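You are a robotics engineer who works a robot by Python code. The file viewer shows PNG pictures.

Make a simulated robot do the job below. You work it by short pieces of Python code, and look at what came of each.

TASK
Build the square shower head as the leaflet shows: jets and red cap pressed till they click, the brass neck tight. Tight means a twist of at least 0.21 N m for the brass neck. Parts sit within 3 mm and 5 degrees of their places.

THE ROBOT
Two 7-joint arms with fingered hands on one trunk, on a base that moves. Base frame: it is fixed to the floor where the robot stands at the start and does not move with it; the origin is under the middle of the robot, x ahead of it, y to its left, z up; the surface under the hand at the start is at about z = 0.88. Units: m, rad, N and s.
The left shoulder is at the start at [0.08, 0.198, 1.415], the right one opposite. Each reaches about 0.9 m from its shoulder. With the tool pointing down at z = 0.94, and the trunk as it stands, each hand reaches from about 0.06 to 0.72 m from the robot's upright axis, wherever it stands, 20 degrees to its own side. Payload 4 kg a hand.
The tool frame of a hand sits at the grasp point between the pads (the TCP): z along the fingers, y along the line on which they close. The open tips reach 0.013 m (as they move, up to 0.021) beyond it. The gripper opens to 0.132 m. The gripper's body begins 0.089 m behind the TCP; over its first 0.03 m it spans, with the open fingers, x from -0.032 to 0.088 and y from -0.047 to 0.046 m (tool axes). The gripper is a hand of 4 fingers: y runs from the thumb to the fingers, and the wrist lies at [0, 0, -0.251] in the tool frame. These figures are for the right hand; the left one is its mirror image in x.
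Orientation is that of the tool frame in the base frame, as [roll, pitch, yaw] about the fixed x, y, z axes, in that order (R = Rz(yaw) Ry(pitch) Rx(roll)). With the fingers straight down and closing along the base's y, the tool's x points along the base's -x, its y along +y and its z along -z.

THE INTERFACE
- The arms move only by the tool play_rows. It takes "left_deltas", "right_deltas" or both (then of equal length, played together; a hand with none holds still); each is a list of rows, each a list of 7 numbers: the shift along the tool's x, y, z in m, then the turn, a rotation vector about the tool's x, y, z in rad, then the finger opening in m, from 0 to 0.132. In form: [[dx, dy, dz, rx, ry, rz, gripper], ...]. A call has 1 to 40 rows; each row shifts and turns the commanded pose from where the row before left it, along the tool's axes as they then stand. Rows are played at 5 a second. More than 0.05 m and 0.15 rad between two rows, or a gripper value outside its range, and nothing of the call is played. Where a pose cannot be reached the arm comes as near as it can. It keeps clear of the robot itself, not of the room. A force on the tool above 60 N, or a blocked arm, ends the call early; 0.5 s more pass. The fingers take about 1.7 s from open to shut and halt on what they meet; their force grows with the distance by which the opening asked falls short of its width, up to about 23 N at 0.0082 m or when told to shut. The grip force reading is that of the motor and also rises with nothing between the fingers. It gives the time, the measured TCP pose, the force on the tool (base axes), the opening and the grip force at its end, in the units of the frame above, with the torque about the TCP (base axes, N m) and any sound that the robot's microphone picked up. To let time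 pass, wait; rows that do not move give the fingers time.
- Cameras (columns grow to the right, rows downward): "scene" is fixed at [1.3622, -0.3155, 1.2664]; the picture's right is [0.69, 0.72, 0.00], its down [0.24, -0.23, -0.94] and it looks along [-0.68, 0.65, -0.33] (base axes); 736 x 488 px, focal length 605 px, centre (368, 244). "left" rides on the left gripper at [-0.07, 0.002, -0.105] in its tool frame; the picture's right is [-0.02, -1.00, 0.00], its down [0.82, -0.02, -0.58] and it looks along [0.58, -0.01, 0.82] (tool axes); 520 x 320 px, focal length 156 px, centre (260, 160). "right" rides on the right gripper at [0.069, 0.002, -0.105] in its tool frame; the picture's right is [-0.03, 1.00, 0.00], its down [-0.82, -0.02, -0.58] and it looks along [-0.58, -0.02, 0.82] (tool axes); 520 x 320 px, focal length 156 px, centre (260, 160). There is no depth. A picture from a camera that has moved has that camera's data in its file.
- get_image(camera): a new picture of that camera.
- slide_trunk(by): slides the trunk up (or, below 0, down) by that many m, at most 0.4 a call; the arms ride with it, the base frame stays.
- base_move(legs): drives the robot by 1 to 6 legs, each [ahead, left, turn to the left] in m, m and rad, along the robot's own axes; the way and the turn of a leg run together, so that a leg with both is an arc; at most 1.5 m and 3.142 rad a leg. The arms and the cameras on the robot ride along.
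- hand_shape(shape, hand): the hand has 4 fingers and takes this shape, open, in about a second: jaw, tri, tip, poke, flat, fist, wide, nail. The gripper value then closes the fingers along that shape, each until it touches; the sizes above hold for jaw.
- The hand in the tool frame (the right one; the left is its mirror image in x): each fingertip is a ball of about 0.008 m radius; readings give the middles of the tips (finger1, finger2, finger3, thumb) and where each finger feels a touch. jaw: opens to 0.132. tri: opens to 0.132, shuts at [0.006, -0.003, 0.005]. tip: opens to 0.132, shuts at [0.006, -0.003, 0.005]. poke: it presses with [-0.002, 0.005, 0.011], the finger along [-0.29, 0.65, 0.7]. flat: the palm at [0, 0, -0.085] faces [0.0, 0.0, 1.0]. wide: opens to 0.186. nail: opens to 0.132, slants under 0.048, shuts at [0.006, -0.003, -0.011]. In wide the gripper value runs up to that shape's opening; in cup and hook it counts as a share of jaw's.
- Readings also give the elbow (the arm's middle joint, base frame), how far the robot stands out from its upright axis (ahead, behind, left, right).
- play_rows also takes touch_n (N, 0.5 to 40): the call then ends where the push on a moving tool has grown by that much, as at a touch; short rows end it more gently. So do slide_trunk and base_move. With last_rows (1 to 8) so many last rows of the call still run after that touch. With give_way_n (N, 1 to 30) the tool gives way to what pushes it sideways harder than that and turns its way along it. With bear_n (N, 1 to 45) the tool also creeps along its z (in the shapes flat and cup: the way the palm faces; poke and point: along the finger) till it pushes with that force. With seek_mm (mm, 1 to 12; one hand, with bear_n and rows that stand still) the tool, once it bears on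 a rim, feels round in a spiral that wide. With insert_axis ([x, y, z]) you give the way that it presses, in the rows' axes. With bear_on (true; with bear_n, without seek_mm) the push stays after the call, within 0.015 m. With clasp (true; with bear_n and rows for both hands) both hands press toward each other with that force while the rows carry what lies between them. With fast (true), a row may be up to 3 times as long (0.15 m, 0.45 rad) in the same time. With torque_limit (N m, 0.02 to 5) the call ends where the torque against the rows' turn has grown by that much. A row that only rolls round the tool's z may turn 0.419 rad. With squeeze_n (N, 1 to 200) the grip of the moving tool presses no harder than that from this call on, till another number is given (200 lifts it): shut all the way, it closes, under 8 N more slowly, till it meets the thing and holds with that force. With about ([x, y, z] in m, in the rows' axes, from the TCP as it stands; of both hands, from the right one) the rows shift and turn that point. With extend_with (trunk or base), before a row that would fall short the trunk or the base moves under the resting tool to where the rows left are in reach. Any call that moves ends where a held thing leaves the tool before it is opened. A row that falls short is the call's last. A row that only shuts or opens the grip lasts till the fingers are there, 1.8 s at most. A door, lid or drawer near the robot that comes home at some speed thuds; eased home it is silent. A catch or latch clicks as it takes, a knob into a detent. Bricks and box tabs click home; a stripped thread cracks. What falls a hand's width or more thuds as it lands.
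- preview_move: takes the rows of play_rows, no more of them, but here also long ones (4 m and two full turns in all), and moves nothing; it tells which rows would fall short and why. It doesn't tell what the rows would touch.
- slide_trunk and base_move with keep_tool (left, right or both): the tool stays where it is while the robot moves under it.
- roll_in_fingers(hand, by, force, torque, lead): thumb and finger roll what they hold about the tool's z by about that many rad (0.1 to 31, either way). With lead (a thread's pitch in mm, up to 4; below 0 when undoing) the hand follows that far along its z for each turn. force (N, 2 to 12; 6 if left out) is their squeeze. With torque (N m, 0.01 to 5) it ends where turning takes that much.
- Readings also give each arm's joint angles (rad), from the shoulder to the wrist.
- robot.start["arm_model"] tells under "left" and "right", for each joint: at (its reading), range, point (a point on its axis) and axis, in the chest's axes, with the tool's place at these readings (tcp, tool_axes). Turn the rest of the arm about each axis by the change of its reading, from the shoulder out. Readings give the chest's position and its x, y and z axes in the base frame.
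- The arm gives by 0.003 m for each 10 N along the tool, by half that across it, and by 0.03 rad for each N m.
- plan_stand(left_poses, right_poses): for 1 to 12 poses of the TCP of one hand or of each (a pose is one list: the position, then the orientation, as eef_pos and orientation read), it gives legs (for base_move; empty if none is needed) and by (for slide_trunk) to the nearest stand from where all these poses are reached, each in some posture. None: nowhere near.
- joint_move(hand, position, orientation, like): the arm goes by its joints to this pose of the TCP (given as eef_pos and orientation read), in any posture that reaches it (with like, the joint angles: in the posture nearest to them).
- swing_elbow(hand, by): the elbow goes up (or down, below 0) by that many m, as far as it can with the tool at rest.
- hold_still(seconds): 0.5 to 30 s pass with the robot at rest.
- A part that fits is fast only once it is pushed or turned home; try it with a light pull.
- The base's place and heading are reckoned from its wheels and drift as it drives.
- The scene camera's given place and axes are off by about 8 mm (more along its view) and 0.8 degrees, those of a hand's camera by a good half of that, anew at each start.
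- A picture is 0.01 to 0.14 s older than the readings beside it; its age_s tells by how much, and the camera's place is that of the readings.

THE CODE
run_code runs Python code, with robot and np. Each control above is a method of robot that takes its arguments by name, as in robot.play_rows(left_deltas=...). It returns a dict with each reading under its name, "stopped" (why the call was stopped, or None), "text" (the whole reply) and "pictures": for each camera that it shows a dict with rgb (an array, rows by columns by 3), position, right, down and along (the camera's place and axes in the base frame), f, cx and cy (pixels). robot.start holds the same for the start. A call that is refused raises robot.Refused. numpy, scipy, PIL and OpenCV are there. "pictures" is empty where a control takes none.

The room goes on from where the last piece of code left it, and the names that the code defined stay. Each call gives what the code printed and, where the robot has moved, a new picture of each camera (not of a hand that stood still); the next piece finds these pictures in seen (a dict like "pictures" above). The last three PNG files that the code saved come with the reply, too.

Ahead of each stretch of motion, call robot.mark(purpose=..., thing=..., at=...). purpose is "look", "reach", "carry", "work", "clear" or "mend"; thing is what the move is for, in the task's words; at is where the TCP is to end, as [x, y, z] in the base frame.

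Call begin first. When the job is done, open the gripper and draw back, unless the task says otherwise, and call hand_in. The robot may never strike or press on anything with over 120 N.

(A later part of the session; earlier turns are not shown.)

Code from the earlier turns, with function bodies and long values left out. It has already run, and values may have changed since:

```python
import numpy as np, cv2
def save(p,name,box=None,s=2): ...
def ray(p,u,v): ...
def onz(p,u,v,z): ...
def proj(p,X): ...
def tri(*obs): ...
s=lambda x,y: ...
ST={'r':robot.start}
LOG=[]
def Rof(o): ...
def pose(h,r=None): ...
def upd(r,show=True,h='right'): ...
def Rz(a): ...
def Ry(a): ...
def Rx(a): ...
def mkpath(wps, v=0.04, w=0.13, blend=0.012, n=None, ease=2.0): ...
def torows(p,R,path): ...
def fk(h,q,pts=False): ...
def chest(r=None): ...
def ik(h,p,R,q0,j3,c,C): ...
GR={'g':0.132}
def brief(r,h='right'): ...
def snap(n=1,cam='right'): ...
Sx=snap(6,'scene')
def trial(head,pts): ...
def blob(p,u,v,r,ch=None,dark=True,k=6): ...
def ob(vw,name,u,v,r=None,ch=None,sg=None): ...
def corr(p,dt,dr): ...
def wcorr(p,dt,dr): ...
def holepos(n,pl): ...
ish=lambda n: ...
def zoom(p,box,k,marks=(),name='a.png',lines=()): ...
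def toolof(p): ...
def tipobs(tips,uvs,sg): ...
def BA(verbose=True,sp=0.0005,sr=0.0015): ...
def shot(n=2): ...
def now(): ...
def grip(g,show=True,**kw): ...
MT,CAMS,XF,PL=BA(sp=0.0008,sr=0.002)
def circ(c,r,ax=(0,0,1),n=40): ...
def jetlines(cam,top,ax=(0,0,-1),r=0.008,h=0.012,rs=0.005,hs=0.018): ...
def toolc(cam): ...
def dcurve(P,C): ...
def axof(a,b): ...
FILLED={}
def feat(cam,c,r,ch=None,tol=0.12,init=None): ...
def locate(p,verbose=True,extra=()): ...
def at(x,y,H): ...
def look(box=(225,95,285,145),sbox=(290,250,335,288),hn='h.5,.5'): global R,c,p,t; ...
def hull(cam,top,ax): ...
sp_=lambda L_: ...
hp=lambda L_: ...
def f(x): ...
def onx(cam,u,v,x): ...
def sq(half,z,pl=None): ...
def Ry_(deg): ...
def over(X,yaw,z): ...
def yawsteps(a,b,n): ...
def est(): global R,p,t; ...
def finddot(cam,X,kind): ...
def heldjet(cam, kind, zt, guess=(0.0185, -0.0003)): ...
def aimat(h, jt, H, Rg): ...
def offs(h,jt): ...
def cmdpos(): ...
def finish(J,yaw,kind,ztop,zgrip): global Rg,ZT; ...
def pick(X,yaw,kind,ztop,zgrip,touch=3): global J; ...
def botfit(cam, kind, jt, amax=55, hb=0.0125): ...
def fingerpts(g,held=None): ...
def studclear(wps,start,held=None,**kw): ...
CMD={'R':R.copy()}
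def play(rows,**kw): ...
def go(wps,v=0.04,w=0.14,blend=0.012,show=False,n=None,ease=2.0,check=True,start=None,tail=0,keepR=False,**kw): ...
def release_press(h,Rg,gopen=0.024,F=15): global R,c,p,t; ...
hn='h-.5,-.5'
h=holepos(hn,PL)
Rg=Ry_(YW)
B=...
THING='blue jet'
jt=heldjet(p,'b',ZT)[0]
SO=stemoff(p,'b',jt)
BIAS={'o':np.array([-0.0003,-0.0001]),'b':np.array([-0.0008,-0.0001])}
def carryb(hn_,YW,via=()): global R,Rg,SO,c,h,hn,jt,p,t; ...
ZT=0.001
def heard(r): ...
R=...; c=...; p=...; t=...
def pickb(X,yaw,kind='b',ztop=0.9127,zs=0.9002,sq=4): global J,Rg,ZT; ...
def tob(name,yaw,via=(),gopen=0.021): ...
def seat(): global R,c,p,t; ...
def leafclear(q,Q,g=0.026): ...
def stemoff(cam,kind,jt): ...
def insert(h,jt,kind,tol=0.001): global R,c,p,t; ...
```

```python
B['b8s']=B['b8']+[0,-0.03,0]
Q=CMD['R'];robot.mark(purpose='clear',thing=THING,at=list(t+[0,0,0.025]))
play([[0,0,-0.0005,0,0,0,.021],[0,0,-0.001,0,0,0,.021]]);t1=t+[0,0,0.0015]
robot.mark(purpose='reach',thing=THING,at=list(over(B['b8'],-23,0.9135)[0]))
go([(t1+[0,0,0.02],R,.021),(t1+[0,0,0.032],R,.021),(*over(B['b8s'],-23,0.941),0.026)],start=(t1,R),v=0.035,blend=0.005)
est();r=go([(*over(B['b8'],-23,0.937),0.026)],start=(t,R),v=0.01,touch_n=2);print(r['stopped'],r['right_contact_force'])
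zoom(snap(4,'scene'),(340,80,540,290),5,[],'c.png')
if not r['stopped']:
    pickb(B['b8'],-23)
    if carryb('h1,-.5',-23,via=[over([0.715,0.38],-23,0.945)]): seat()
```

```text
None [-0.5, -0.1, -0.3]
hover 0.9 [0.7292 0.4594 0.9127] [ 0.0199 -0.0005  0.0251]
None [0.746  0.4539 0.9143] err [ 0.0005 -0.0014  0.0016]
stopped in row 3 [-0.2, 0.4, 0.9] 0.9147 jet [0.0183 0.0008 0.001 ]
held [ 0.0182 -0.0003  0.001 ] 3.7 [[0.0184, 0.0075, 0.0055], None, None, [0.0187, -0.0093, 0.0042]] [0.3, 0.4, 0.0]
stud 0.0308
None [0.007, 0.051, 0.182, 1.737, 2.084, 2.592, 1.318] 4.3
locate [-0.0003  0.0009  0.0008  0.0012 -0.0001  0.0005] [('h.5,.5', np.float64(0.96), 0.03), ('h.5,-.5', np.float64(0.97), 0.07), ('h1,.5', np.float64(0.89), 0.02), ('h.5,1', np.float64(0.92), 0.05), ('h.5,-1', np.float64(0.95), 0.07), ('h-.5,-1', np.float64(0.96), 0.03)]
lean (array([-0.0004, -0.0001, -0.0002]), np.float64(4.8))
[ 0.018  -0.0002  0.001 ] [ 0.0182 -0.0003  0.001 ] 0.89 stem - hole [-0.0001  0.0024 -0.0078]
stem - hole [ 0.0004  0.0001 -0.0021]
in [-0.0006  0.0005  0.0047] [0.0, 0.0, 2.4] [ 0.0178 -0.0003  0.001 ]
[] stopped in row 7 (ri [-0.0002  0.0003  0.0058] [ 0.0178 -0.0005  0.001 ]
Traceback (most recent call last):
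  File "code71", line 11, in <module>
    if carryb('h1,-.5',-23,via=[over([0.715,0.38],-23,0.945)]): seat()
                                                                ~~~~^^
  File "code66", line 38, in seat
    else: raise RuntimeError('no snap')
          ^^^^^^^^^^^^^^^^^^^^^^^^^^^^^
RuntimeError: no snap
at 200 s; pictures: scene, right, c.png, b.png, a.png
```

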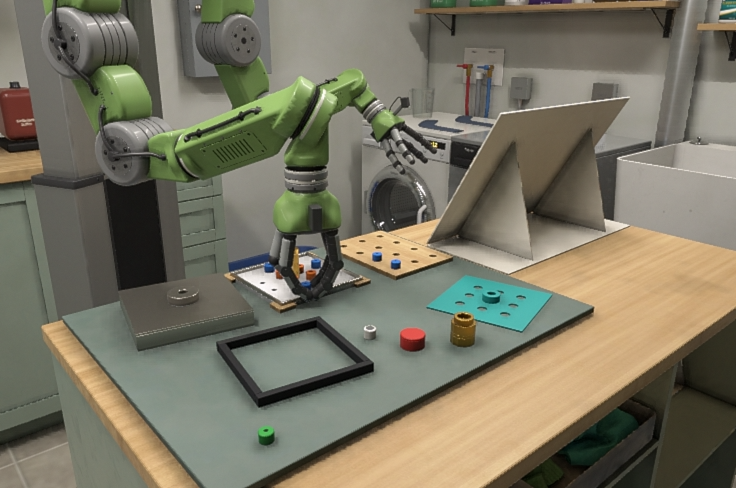

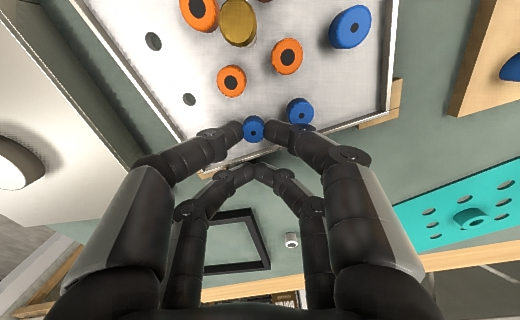

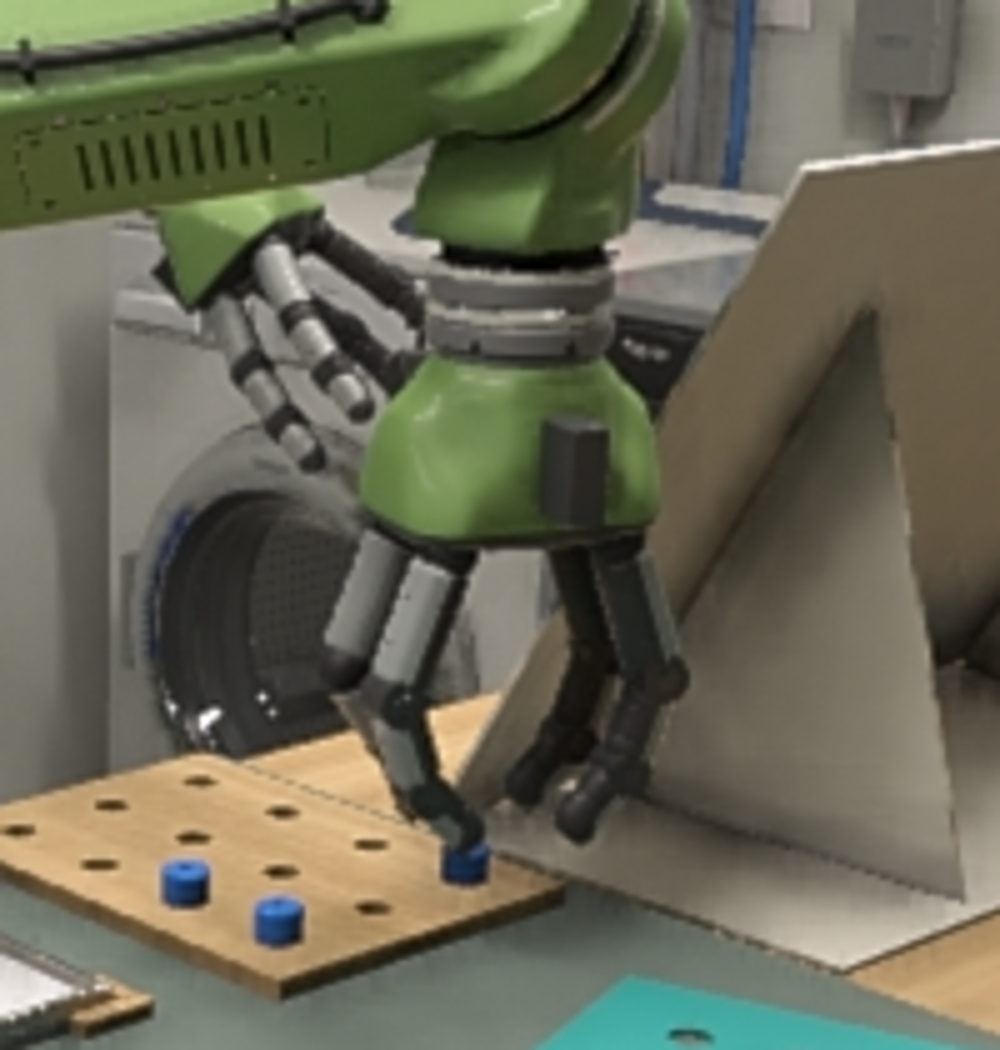

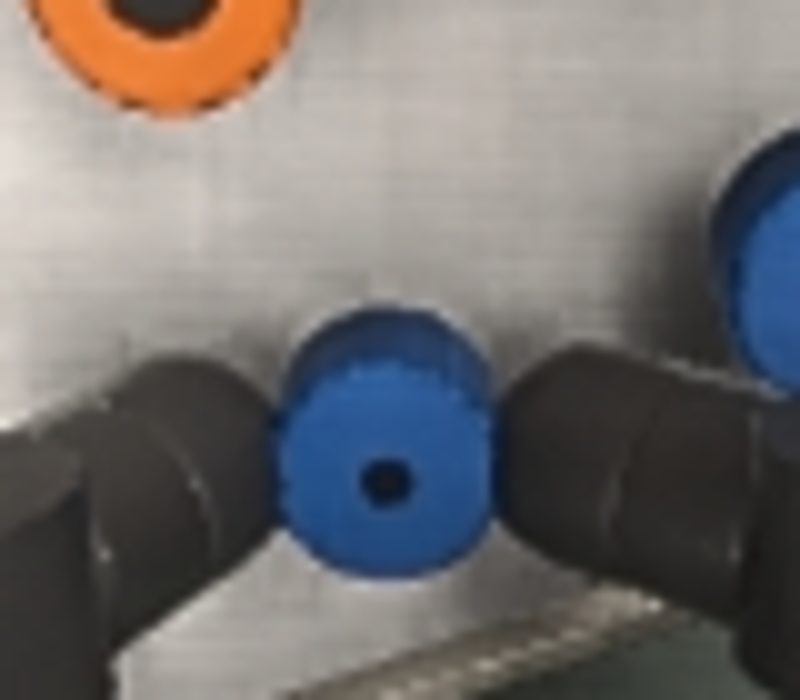

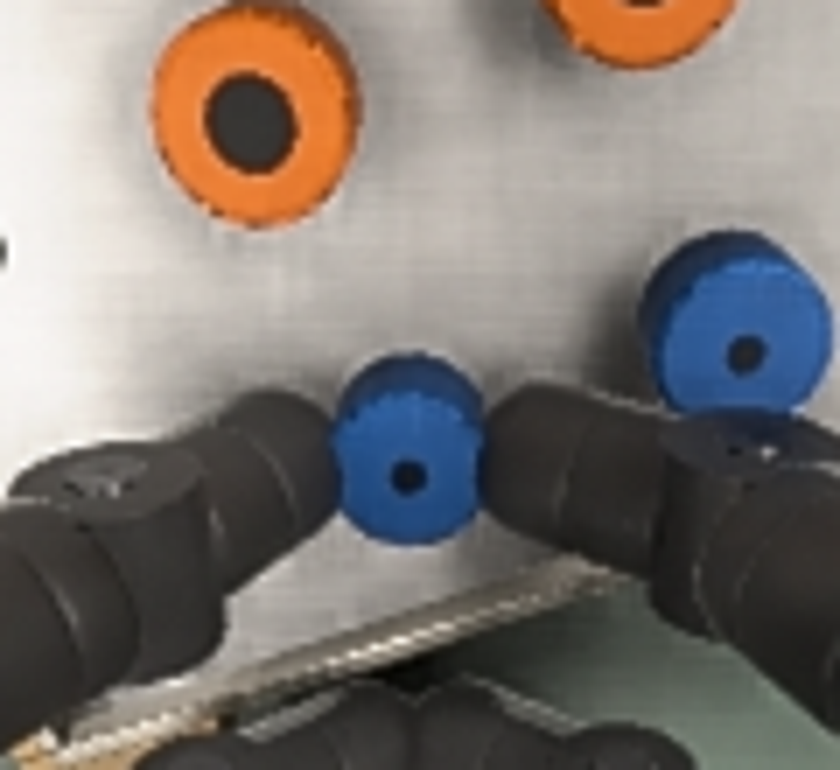

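```python
for r in LOG[-3:]: print(r['t'],heard(r),r['stopped'],r['right_contact_force'],r.get('right_touch'))
```

```text
196.7 [] None [0.4, 0.4, -0.2] [[0.019, 0.0079, 0.0047], None, None, [0.0171, -0.0094, 0.0055]]
197.8 ['heard: snap'] None [0.0, 0.0, 2.4] [[0.0192, 0.0077, 0.0051], None, None, [0.0177, -0.0086, 0.0046]]
199.7 [] stopped in row 7 (right hand): the force on the tool changed by as much as was asked; the commanded pose now lies on the row's line, as far along as the tool got [1.3, -0.2, 2.6] [[0.0191, 0.0072, 0.0052], None, None, [0.0184, -0.0088, 0.0059]]
at 200 s; pictures: none, as the robot has not moved
```

```python
FILLED[hn]=0.0125
s=lambda x,y:(CAMS['s'],60+x/3,200+y/3); r0=lambda x,y:(CAMS['r0'],200+x/4,y/4)
CV=[]
for a,b in [((178,272),(291,120)),((229,405),(201,516)),((581,334),(489,580))]:
    X,e_=tri(s(*a),r0(*b));CV.append(X);print(X,e_)
CV.append(onz(*r0(672,243),0.917));CV=np.array(CV);print(CV[-1],CV.mean(0),[np.linalg.norm(CV[i]-CV[i-1]) for i in range(4)])
ec=CV[2]-CV[3];ec[2]=0;ec/=np.linalg.norm(ec);nc=np.array([-ec[1],ec[0],0]);print(np.degrees(np.arctan2(ec[1],ec[0])))
for hn_,yw in [('h-.5,-1',-98),('h.5,-1',-73),('h.5,-1',-113)]:
    q,Q=over(holepos(hn_,PL),yw,0.9115);F=q+fingerpts(0.021)@Q.T
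    print(hn_,yw,(np.hypot(np.maximum(0,(F-CV[3])@nc),np.maximum(0,F[:,2]-0.917))-0.010).min())
```

```text
[ 0.5488 -0.0124  0.9172] [0.0003, 0.0003]
[ 0.6931 -0.0499  0.9162] [0.0001, 0.0001]
[0.7303 0.0949 0.9142] [0.0006, 0.0006]
[0.5854 0.1316 0.917 ] [0.6394 0.0411 0.9162] [np.float64(0.14853317775483327), np.float64(0.1491427674021537), np.float64(0.1495295102810969), np.float64(0.14956467634918288)]
-14.177209806771518
h-.5,-1 -98 0.0063567133643784145
h.5,-1 -73 0.006242332017924278
h.5,-1 -113 0.011933554949431444
at 200 s; pictures: none, as the robot has not moved
```

```python
def seat():
    global p,c,t,R
    if not insert(h,jt+SO*0.5,'b'): raise RuntimeError('not in')
    r=ST['r'];early='snap' in LOG[-1]['text']
    if not early:
        robot.mark(purpose='work',thing=THING,at=list(t-[0,0,0.002]))
        r=play([[0,0,0,0,0,0,0]]+[[0,0,0.0015,0,0,0,0]]*7,squeeze_n=10,touch_n=12)
        p=shot(2);c=locate(p,False);t,R=c['T']
    print(heard(LOG[-1]),str(r['stopped'])[:20],offs(h,jt),heldjet(p,'b',ZT)[0]);zoom(c,(195,65,315,175),7,[],'a.png')
    if 'snap' in LOG[-1]['text']: FILLED[hn]=0.0125
    else: raise RuntimeError('no snap')
tob('b7',-55,gopen=0.020);pickb(B['b7'],-55)
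if carryb('h-.5,-1',-98,via=[over([0.705,0.215],-80,0.945),over([0.665,0.175],-94,0.944)]): seat()
```

```text
stud 0.0287
None [-0.272, 0.45, -0.007, 1.452, 2.213, 2.429, 2.288]
hover 0.88 [0.7238 0.3707 0.9127] [ 0.0179 -0.0025  0.0249]
None [0.7355 0.3534 0.9158] err [0.0019 0.0014 0.0032]
stopped in row 3 [0.4, 0.0, -0.5] 0.9144 jet [ 0.0179 -0.0001  0.001 ]
held [0.0181 0.001  0.001 ] 4.1 [[0.0187, 0.0092, 0.0058], None, None, [0.0179, -0.0078, 0.0053]] [0.5, 0.6, 0.6]
stud 0.0218
None [0.019, -0.211, 0.112, 2.084, 2.063, 2.618, 2.592] 3.4
locate [ 0.0011  0.0004 -0.0004 -0.     -0.0003 -0.0018] [('h.5,-.5', np.float64(0.98), 0.08), ('h-.5,-.5', np.float64(0.97), 0.02), ('h1,-.5', np.float64(0.91), 0.08), ('h-1,.5', np.float64(0.93), 0.04), ('h-1,-.5', np.float64(0.91), 0.08)]
lean (array([-0.0004, -0.0002, -0.0002]), np.float64(3.0))
[0.018  0.0008 0.001 ] [0.0181 0.001  0.001 ] 0.88 stem - hole [ 0.0018  0.002  -0.0042]
stem - hole [ 0.0002  0.0001 -0.0027]
in [ 0.0001 -0.0008  0.0011] [0.8, -0.3, 1.1] [0.0178 0.0011 0.001 ]
Traceback (most recent call last):
  File "code74", line 14, in <module>
    if carryb('h-.5,-1',-98,via=[over([0.705,0.215],-80,0.945),over([0.665,0.175],-94,0.944)]): seat()
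                                                                                                ~~~~^^
  File "code74", line 4, in seat
    if not insert(h,jt+SO*0.5,'b'): raise RuntimeError('not in')
                                    ^^^^^^^^^^^^^^^^^^^^^^^^^^^^
RuntimeError: not in
at 213 s; pictures: scene, right, a.png, b.png
```

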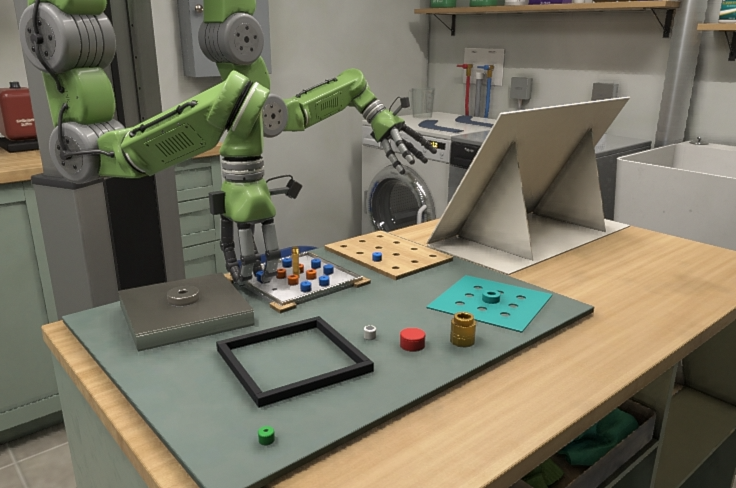

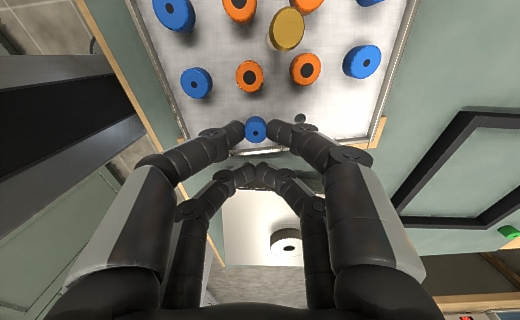

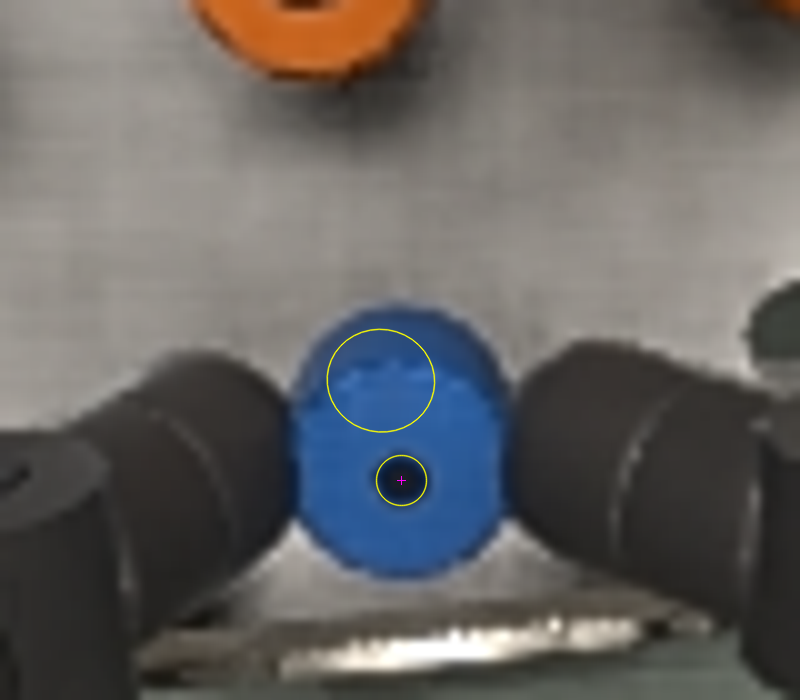

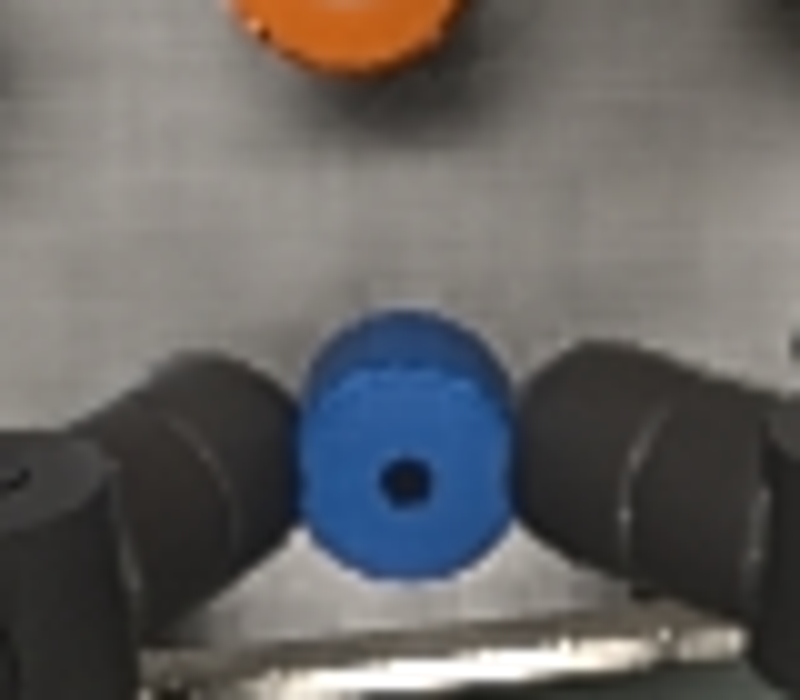

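```python
print(LOG[-1]['stopped'],LOG[-1].get('right_touch'))
e_=offs(h,jt);g=0.0
play([[-e_[0]*0.5,-e_[1]*0.9,-0.0012,0,0,0,g]])
p=shot(2);c=locate(p,False);t,R=c['T'];print(offs(h,jt))
SO=np.zeros(3);seat()
```

```text
stopped in row 5 (right hand): the force on the tool changed by as much as was asked; the commanded pose now lies on the row's line, as far along as the tool got [[0.0195, 0.0087, 0.0051], None, None, [0.0174, -0.0074, 0.0046]]
[-0.0007 -0.0008  0.0002]
stem - hole [-0.0004  0.     -0.0007]
in [-0.      0.0005  0.0039] [-0.8, 0.3, 1.8] [0.0178 0.0009 0.001 ]
['heard: snap'] stopped in row 7 (ri [0.0003 0.0003 0.0053] [0.0176 0.0005 0.001 ]
at 217 s; pictures: scene, right, b.png, a.png
```

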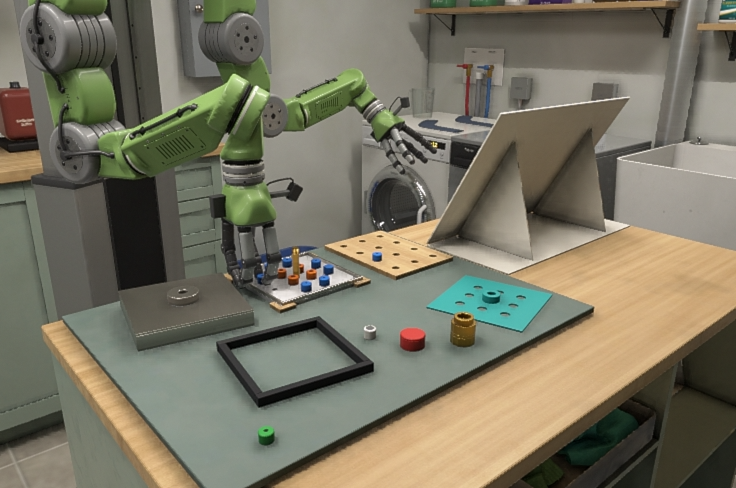

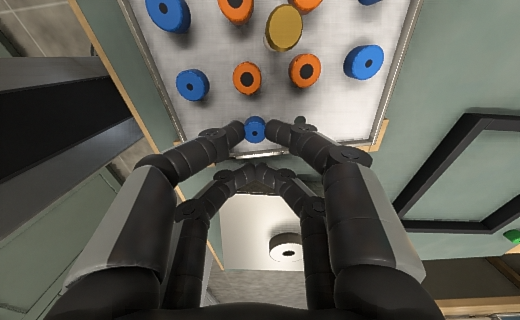

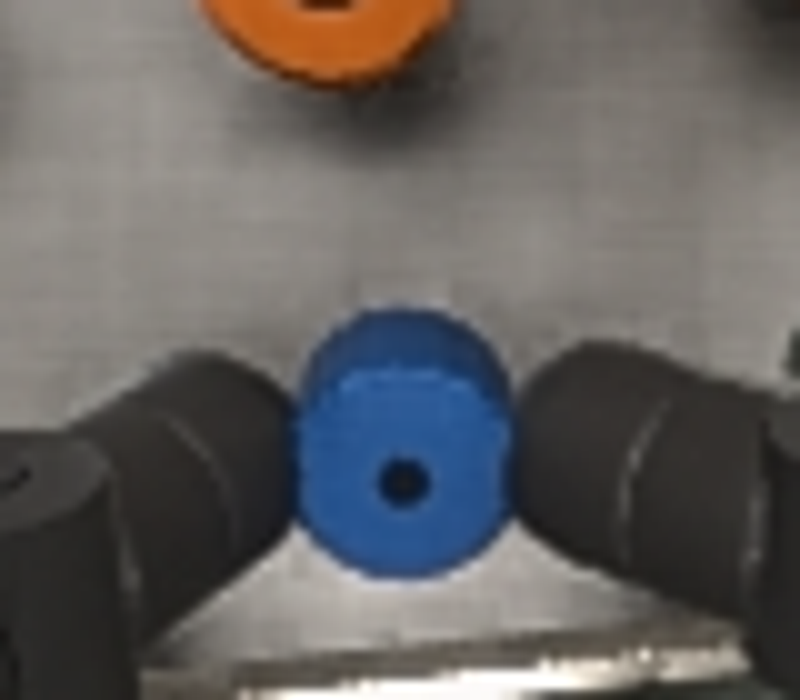

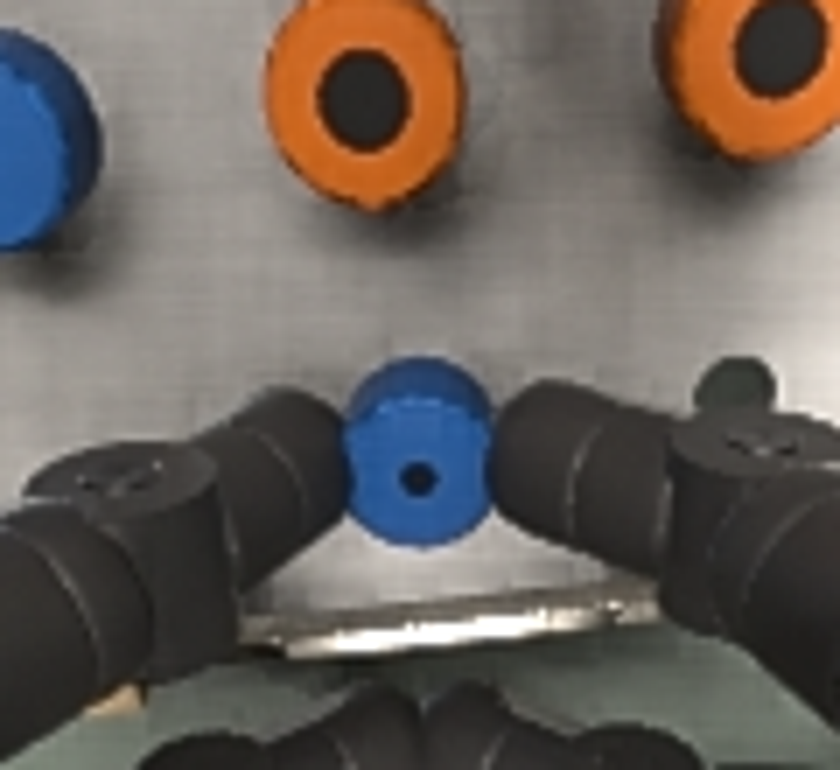

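```python
tob('b6',-65,via=[(*over([0.668,0.178],-92,0.946),0.022),(*over([0.70,0.22],-80,0.947),0.024)]);pickb(B['b6'],-65)
if carryb('h.5,-1',-74,via=[over([0.70,0.225],-70,0.945)]): seat()
```

```text
stud 0.0101
stopped in row 2 (right hand): the held thing left the tool; the commanded pose is now the measured one [0.019, -0.208, 0.087, 2.086, 2.089, 2.587, 2.62]
Traceback (most recent call last):
  File "code76", line 2, in <module>
    tob('b6',-65,via=[(*over([0.668,0.178],-92,0.946),0.022),(*over([0.70,0.22],-80,0.947),0.024)]);pickb(B['b6'],-65)
                                                                                                    ~~~~~^^^^^^^^^^^^^
  File "code66", line 5, in pickb
    est();b,k=finddot(p,X,kind);J=onz(p,*b[:2],ztop);print('hover',round(k,2),J,R.T@(J-t))
              ~~~~~~~^^^^^^^^^^
  File "code45", line 19, in finddot
    j=np.unravel_index(g_.argmin(),g_.shape);b=blob(cam,j[1]+.5,j[0]+.5,rp,ch);b=blob(cam,*b[:2],rp,ch)
                                               ~~~~^^^^^^^^^^^^^^^^^^^^^^^^^^^
  File "code20", line 9, in blob
    lo=np.percentile(W[D<r*0.7+0.3],30);hi=np.percentile(W[(D>r+0.5)&(D<r*1.5+1.5)],70)
IndexError: index -1 is out of bounds for axis 0 with size 0
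at 219 s; pictures: scene, right
```

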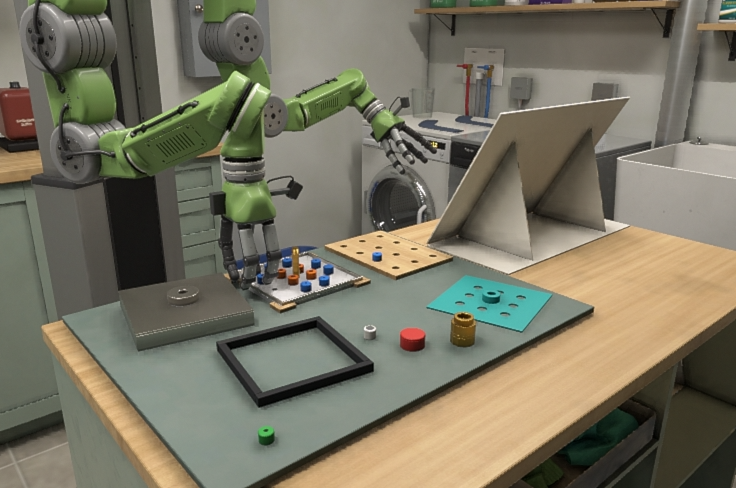

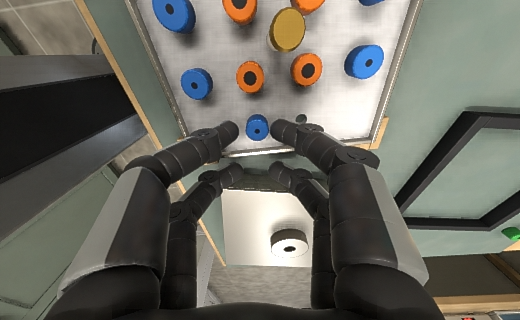

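```python
est();GR['g']=0.021
wps=[(t+[0,0,0.018],R,.021),(t+[0,0,0.03],R,.021),(*over([0.668,0.178],-92,0.946),0.022),(*over([0.70,0.22],-80,0.947),0.024),(*over(B['b6'],-65,0.948),0.026),(*over(B['b6'],-65,0.937),0.026)]
robot.mark(purpose='reach',thing=THING,at=list(over(B['b6'],-65,0.9135)[0]))
r=go(wps,start=(t,R),v=0.035,blend=0.005);print(r['stopped'])
if not r['stopped']:
    pickb(B['b6'],-65)
    if carryb('h.5,-1',-74,via=[over([0.70,0.225],-70,0.945)]): seat()
```

```text
None
hover 0.89 [0.6789 0.3736 0.9127] [ 0.0164 -0.0036  0.0257]
None [0.6845 0.3571 0.9142] err [-0.      0.0017  0.0014]
stopped in row 3 [-0.7, -0.6, 1.0] 0.914 jet [0.0182 0.0018 0.001 ]
Traceback (most recent call last):
  File "code77", line 7, in <module>
    pickb(B['b6'],-65)
    ~~~~~^^^^^^^^^^^^^
  File "code66", line 15, in pickb
    if np.abs(jt-PIN)[:2].max()>0.002 or z1>zs+0.0152: raise RuntimeError('off')
                                                       ^^^^^^^^^^^^^^^^^^^^^^^^^
RuntimeError: off
at 225 s; pictures: scene, right
```

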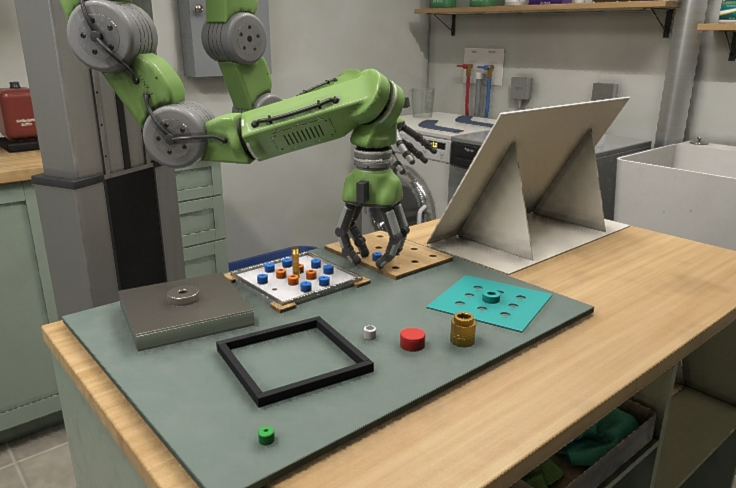

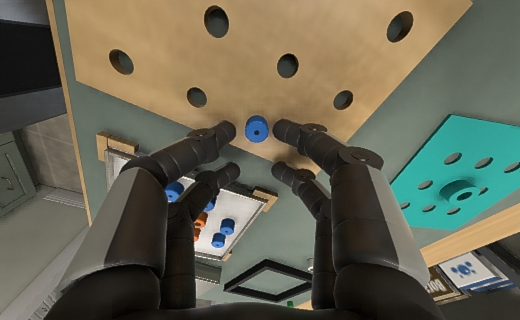

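```python
ZT=0.001
r=play([[0,0.0014,0,0,0,0,0.021]]+[[0,0,0,0,0,0,0]]*5,squeeze_n=4)
est();print('held',heldjet(p,'b',ZT)[0],r['right_grip_force'],r.get('right_touch'),t)
if r['right_grip_force']>2.4 and carryb('h.5,-1',-74,via=[over([0.70,0.225],-70,0.945)]): seat()
```

```text
held [0.0181 0.0002 0.001 ] 4.3 [[0.018, 0.0086, 0.0056], None, None, [0.0193, -0.0072, 0.0055]] [0.6858 0.3574 0.9152]
stud 0.0145
None [0.077, -0.168, 0.23, 1.904, 2.101, 2.573, 2.154] 4.5
locate [ 0.0006  0.0007  0.0002  0.0001  0.0006 -0.0039] [('h.5,-.5', np.float64(0.97), 0.14), ('h-.5,-.5', np.float64(0.97), 0.05), ('h1,.5', np.float64(0.93), 0.07), ('h1,-.5', np.float64(0.91), 0.02), ('h-1,-.5', np.float64(0.91), 0.06), ('h-.5,-1', np.float64(0.89), 0.05)]
lean (array([-0.0004, -0.    , -0.0002]), np.float64(3.2))
[0.018  0.0002 0.001 ] [0.0181 0.0002 0.001 ] 0.84 stem - hole [-0.0002 -0.0006 -0.004 ]
in [-0.0005  0.0009  0.001 ] [-1.4, -0.4, 2.1] [ 0.0179 -0.0001  0.001 ]
Traceback (most recent call last):
  File "code78", line 5, in <module>
    if r['right_grip_force']>2.4 and carryb('h.5,-1',-74,via=[over([0.70,0.225],-70,0.945)]): seat()
                                                                                              ~~~~^^
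  File "code74", line 4, in seat
    if not insert(h,jt+SO*0.5,'b'): raise RuntimeError('not in')
                                    ^^^^^^^^^^^^^^^^^^^^^^^^^^^^
RuntimeError: not in
at 231 s; pictures: scene, right, a.png, b.png
```

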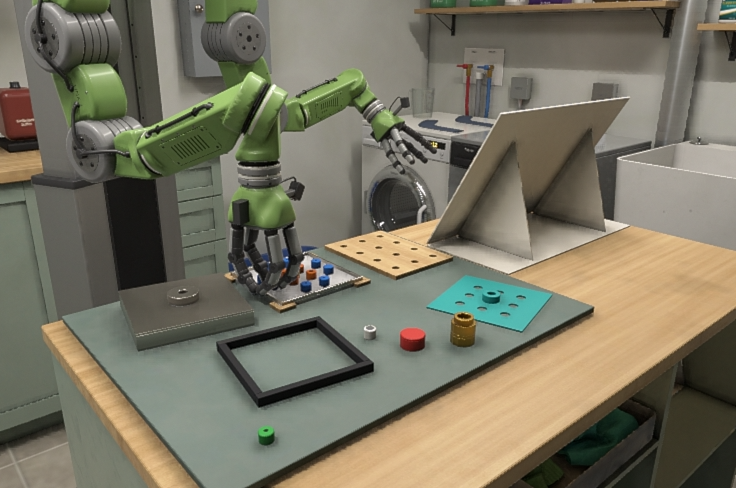

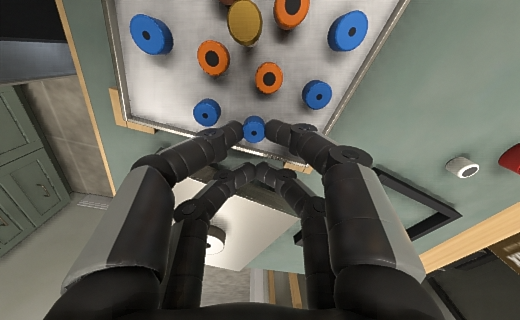

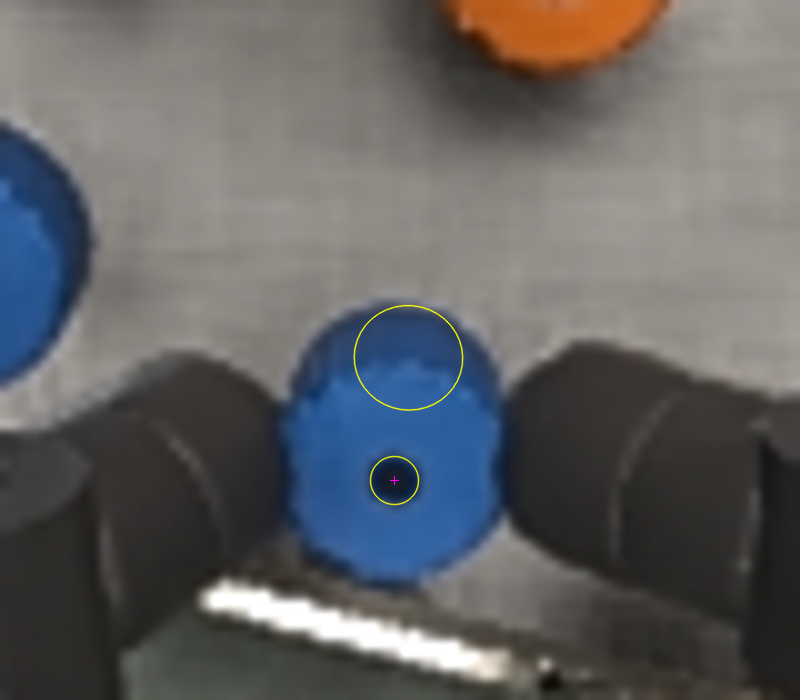

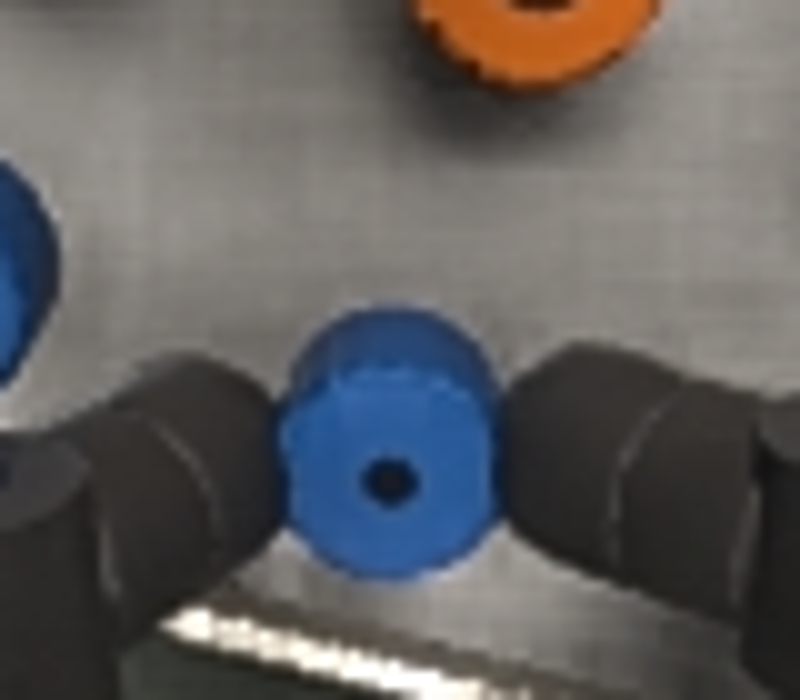

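```python
jt=heldjet(p,'b',ZT)[0];e_=offs(h,jt);print(e_)
play([[-e_[0],-e_[1]*1.2,-0.001,0,0,0,0]])
p=shot(2);c=locate(p,False);t,R=c['T'];print(offs(h,jt))
SO=np.zeros(3);seat()
```

```text
[-0.0009  0.0006  0.001 ]
[-0.0006  0.0005  0.0007]
in [ 0.0004 -0.0006  0.0035] [1.6, -0.8, 0.0] [0.018  0.0002 0.001 ]
['heard: snap'] stopped in row 7 (ri [ 0.0001 -0.0001  0.0054] [0.0176 0.0001 0.001 ]
at 234 s; pictures: scene, right, b.png, a.png
```

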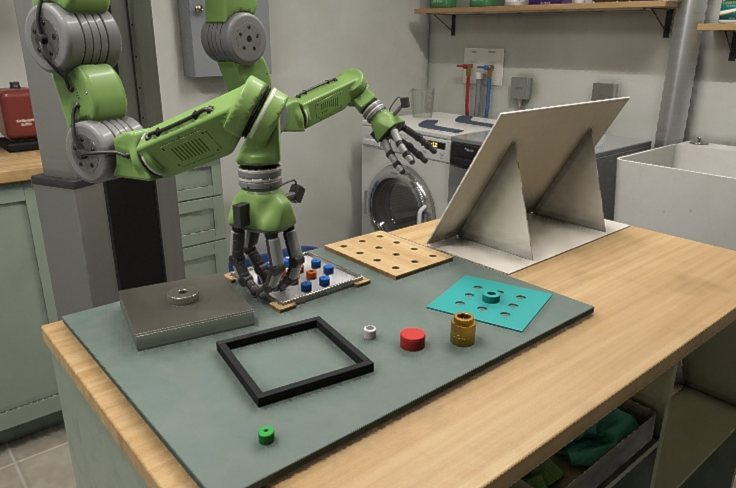

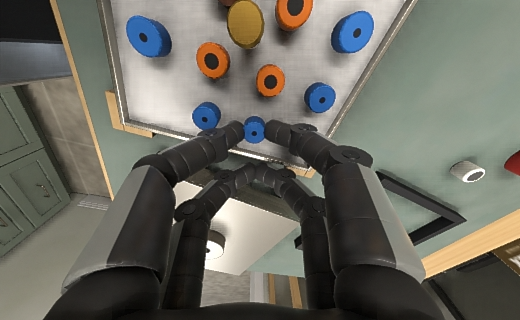

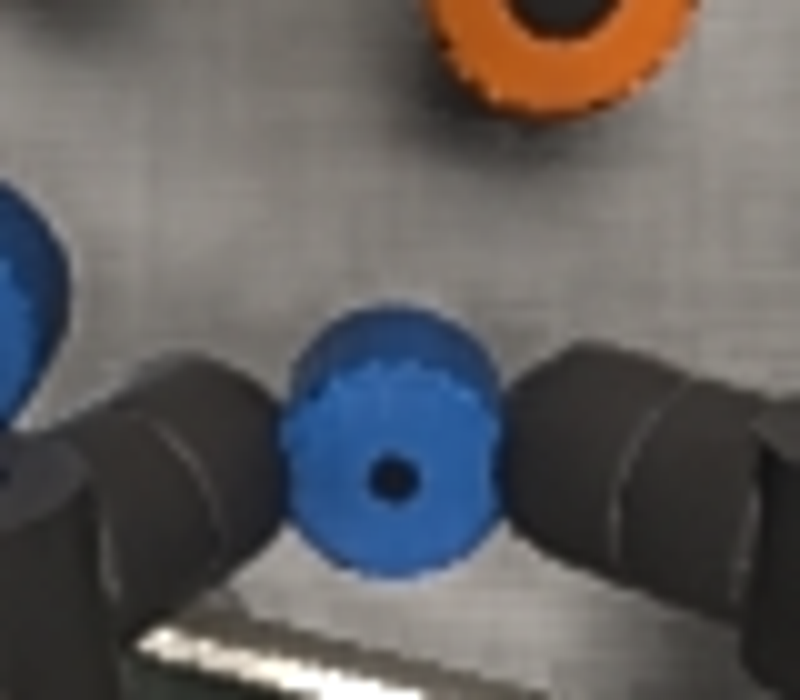

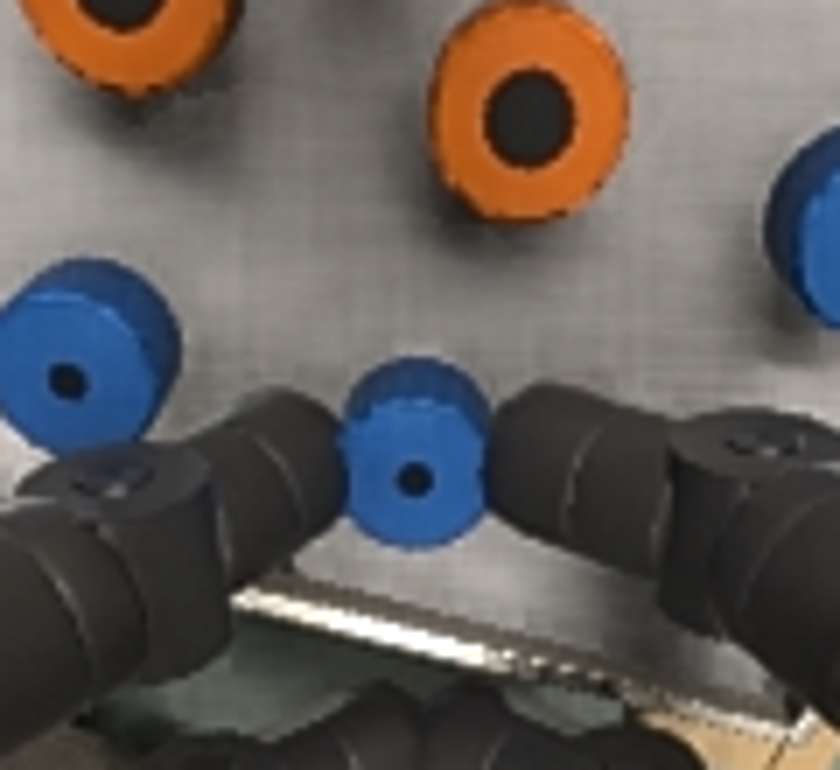

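```python
zoom(Sx,(210,310,385,412),10,[],'a.png')
zoom(CAMS['r1'],(140,15,265,145),9,[],'b.png')
zoom(CAMS['v1'],(25,80,200,205),8,[],'c.png')
```

```text
at 234 s; pictures: a.png, b.png, c.png
```

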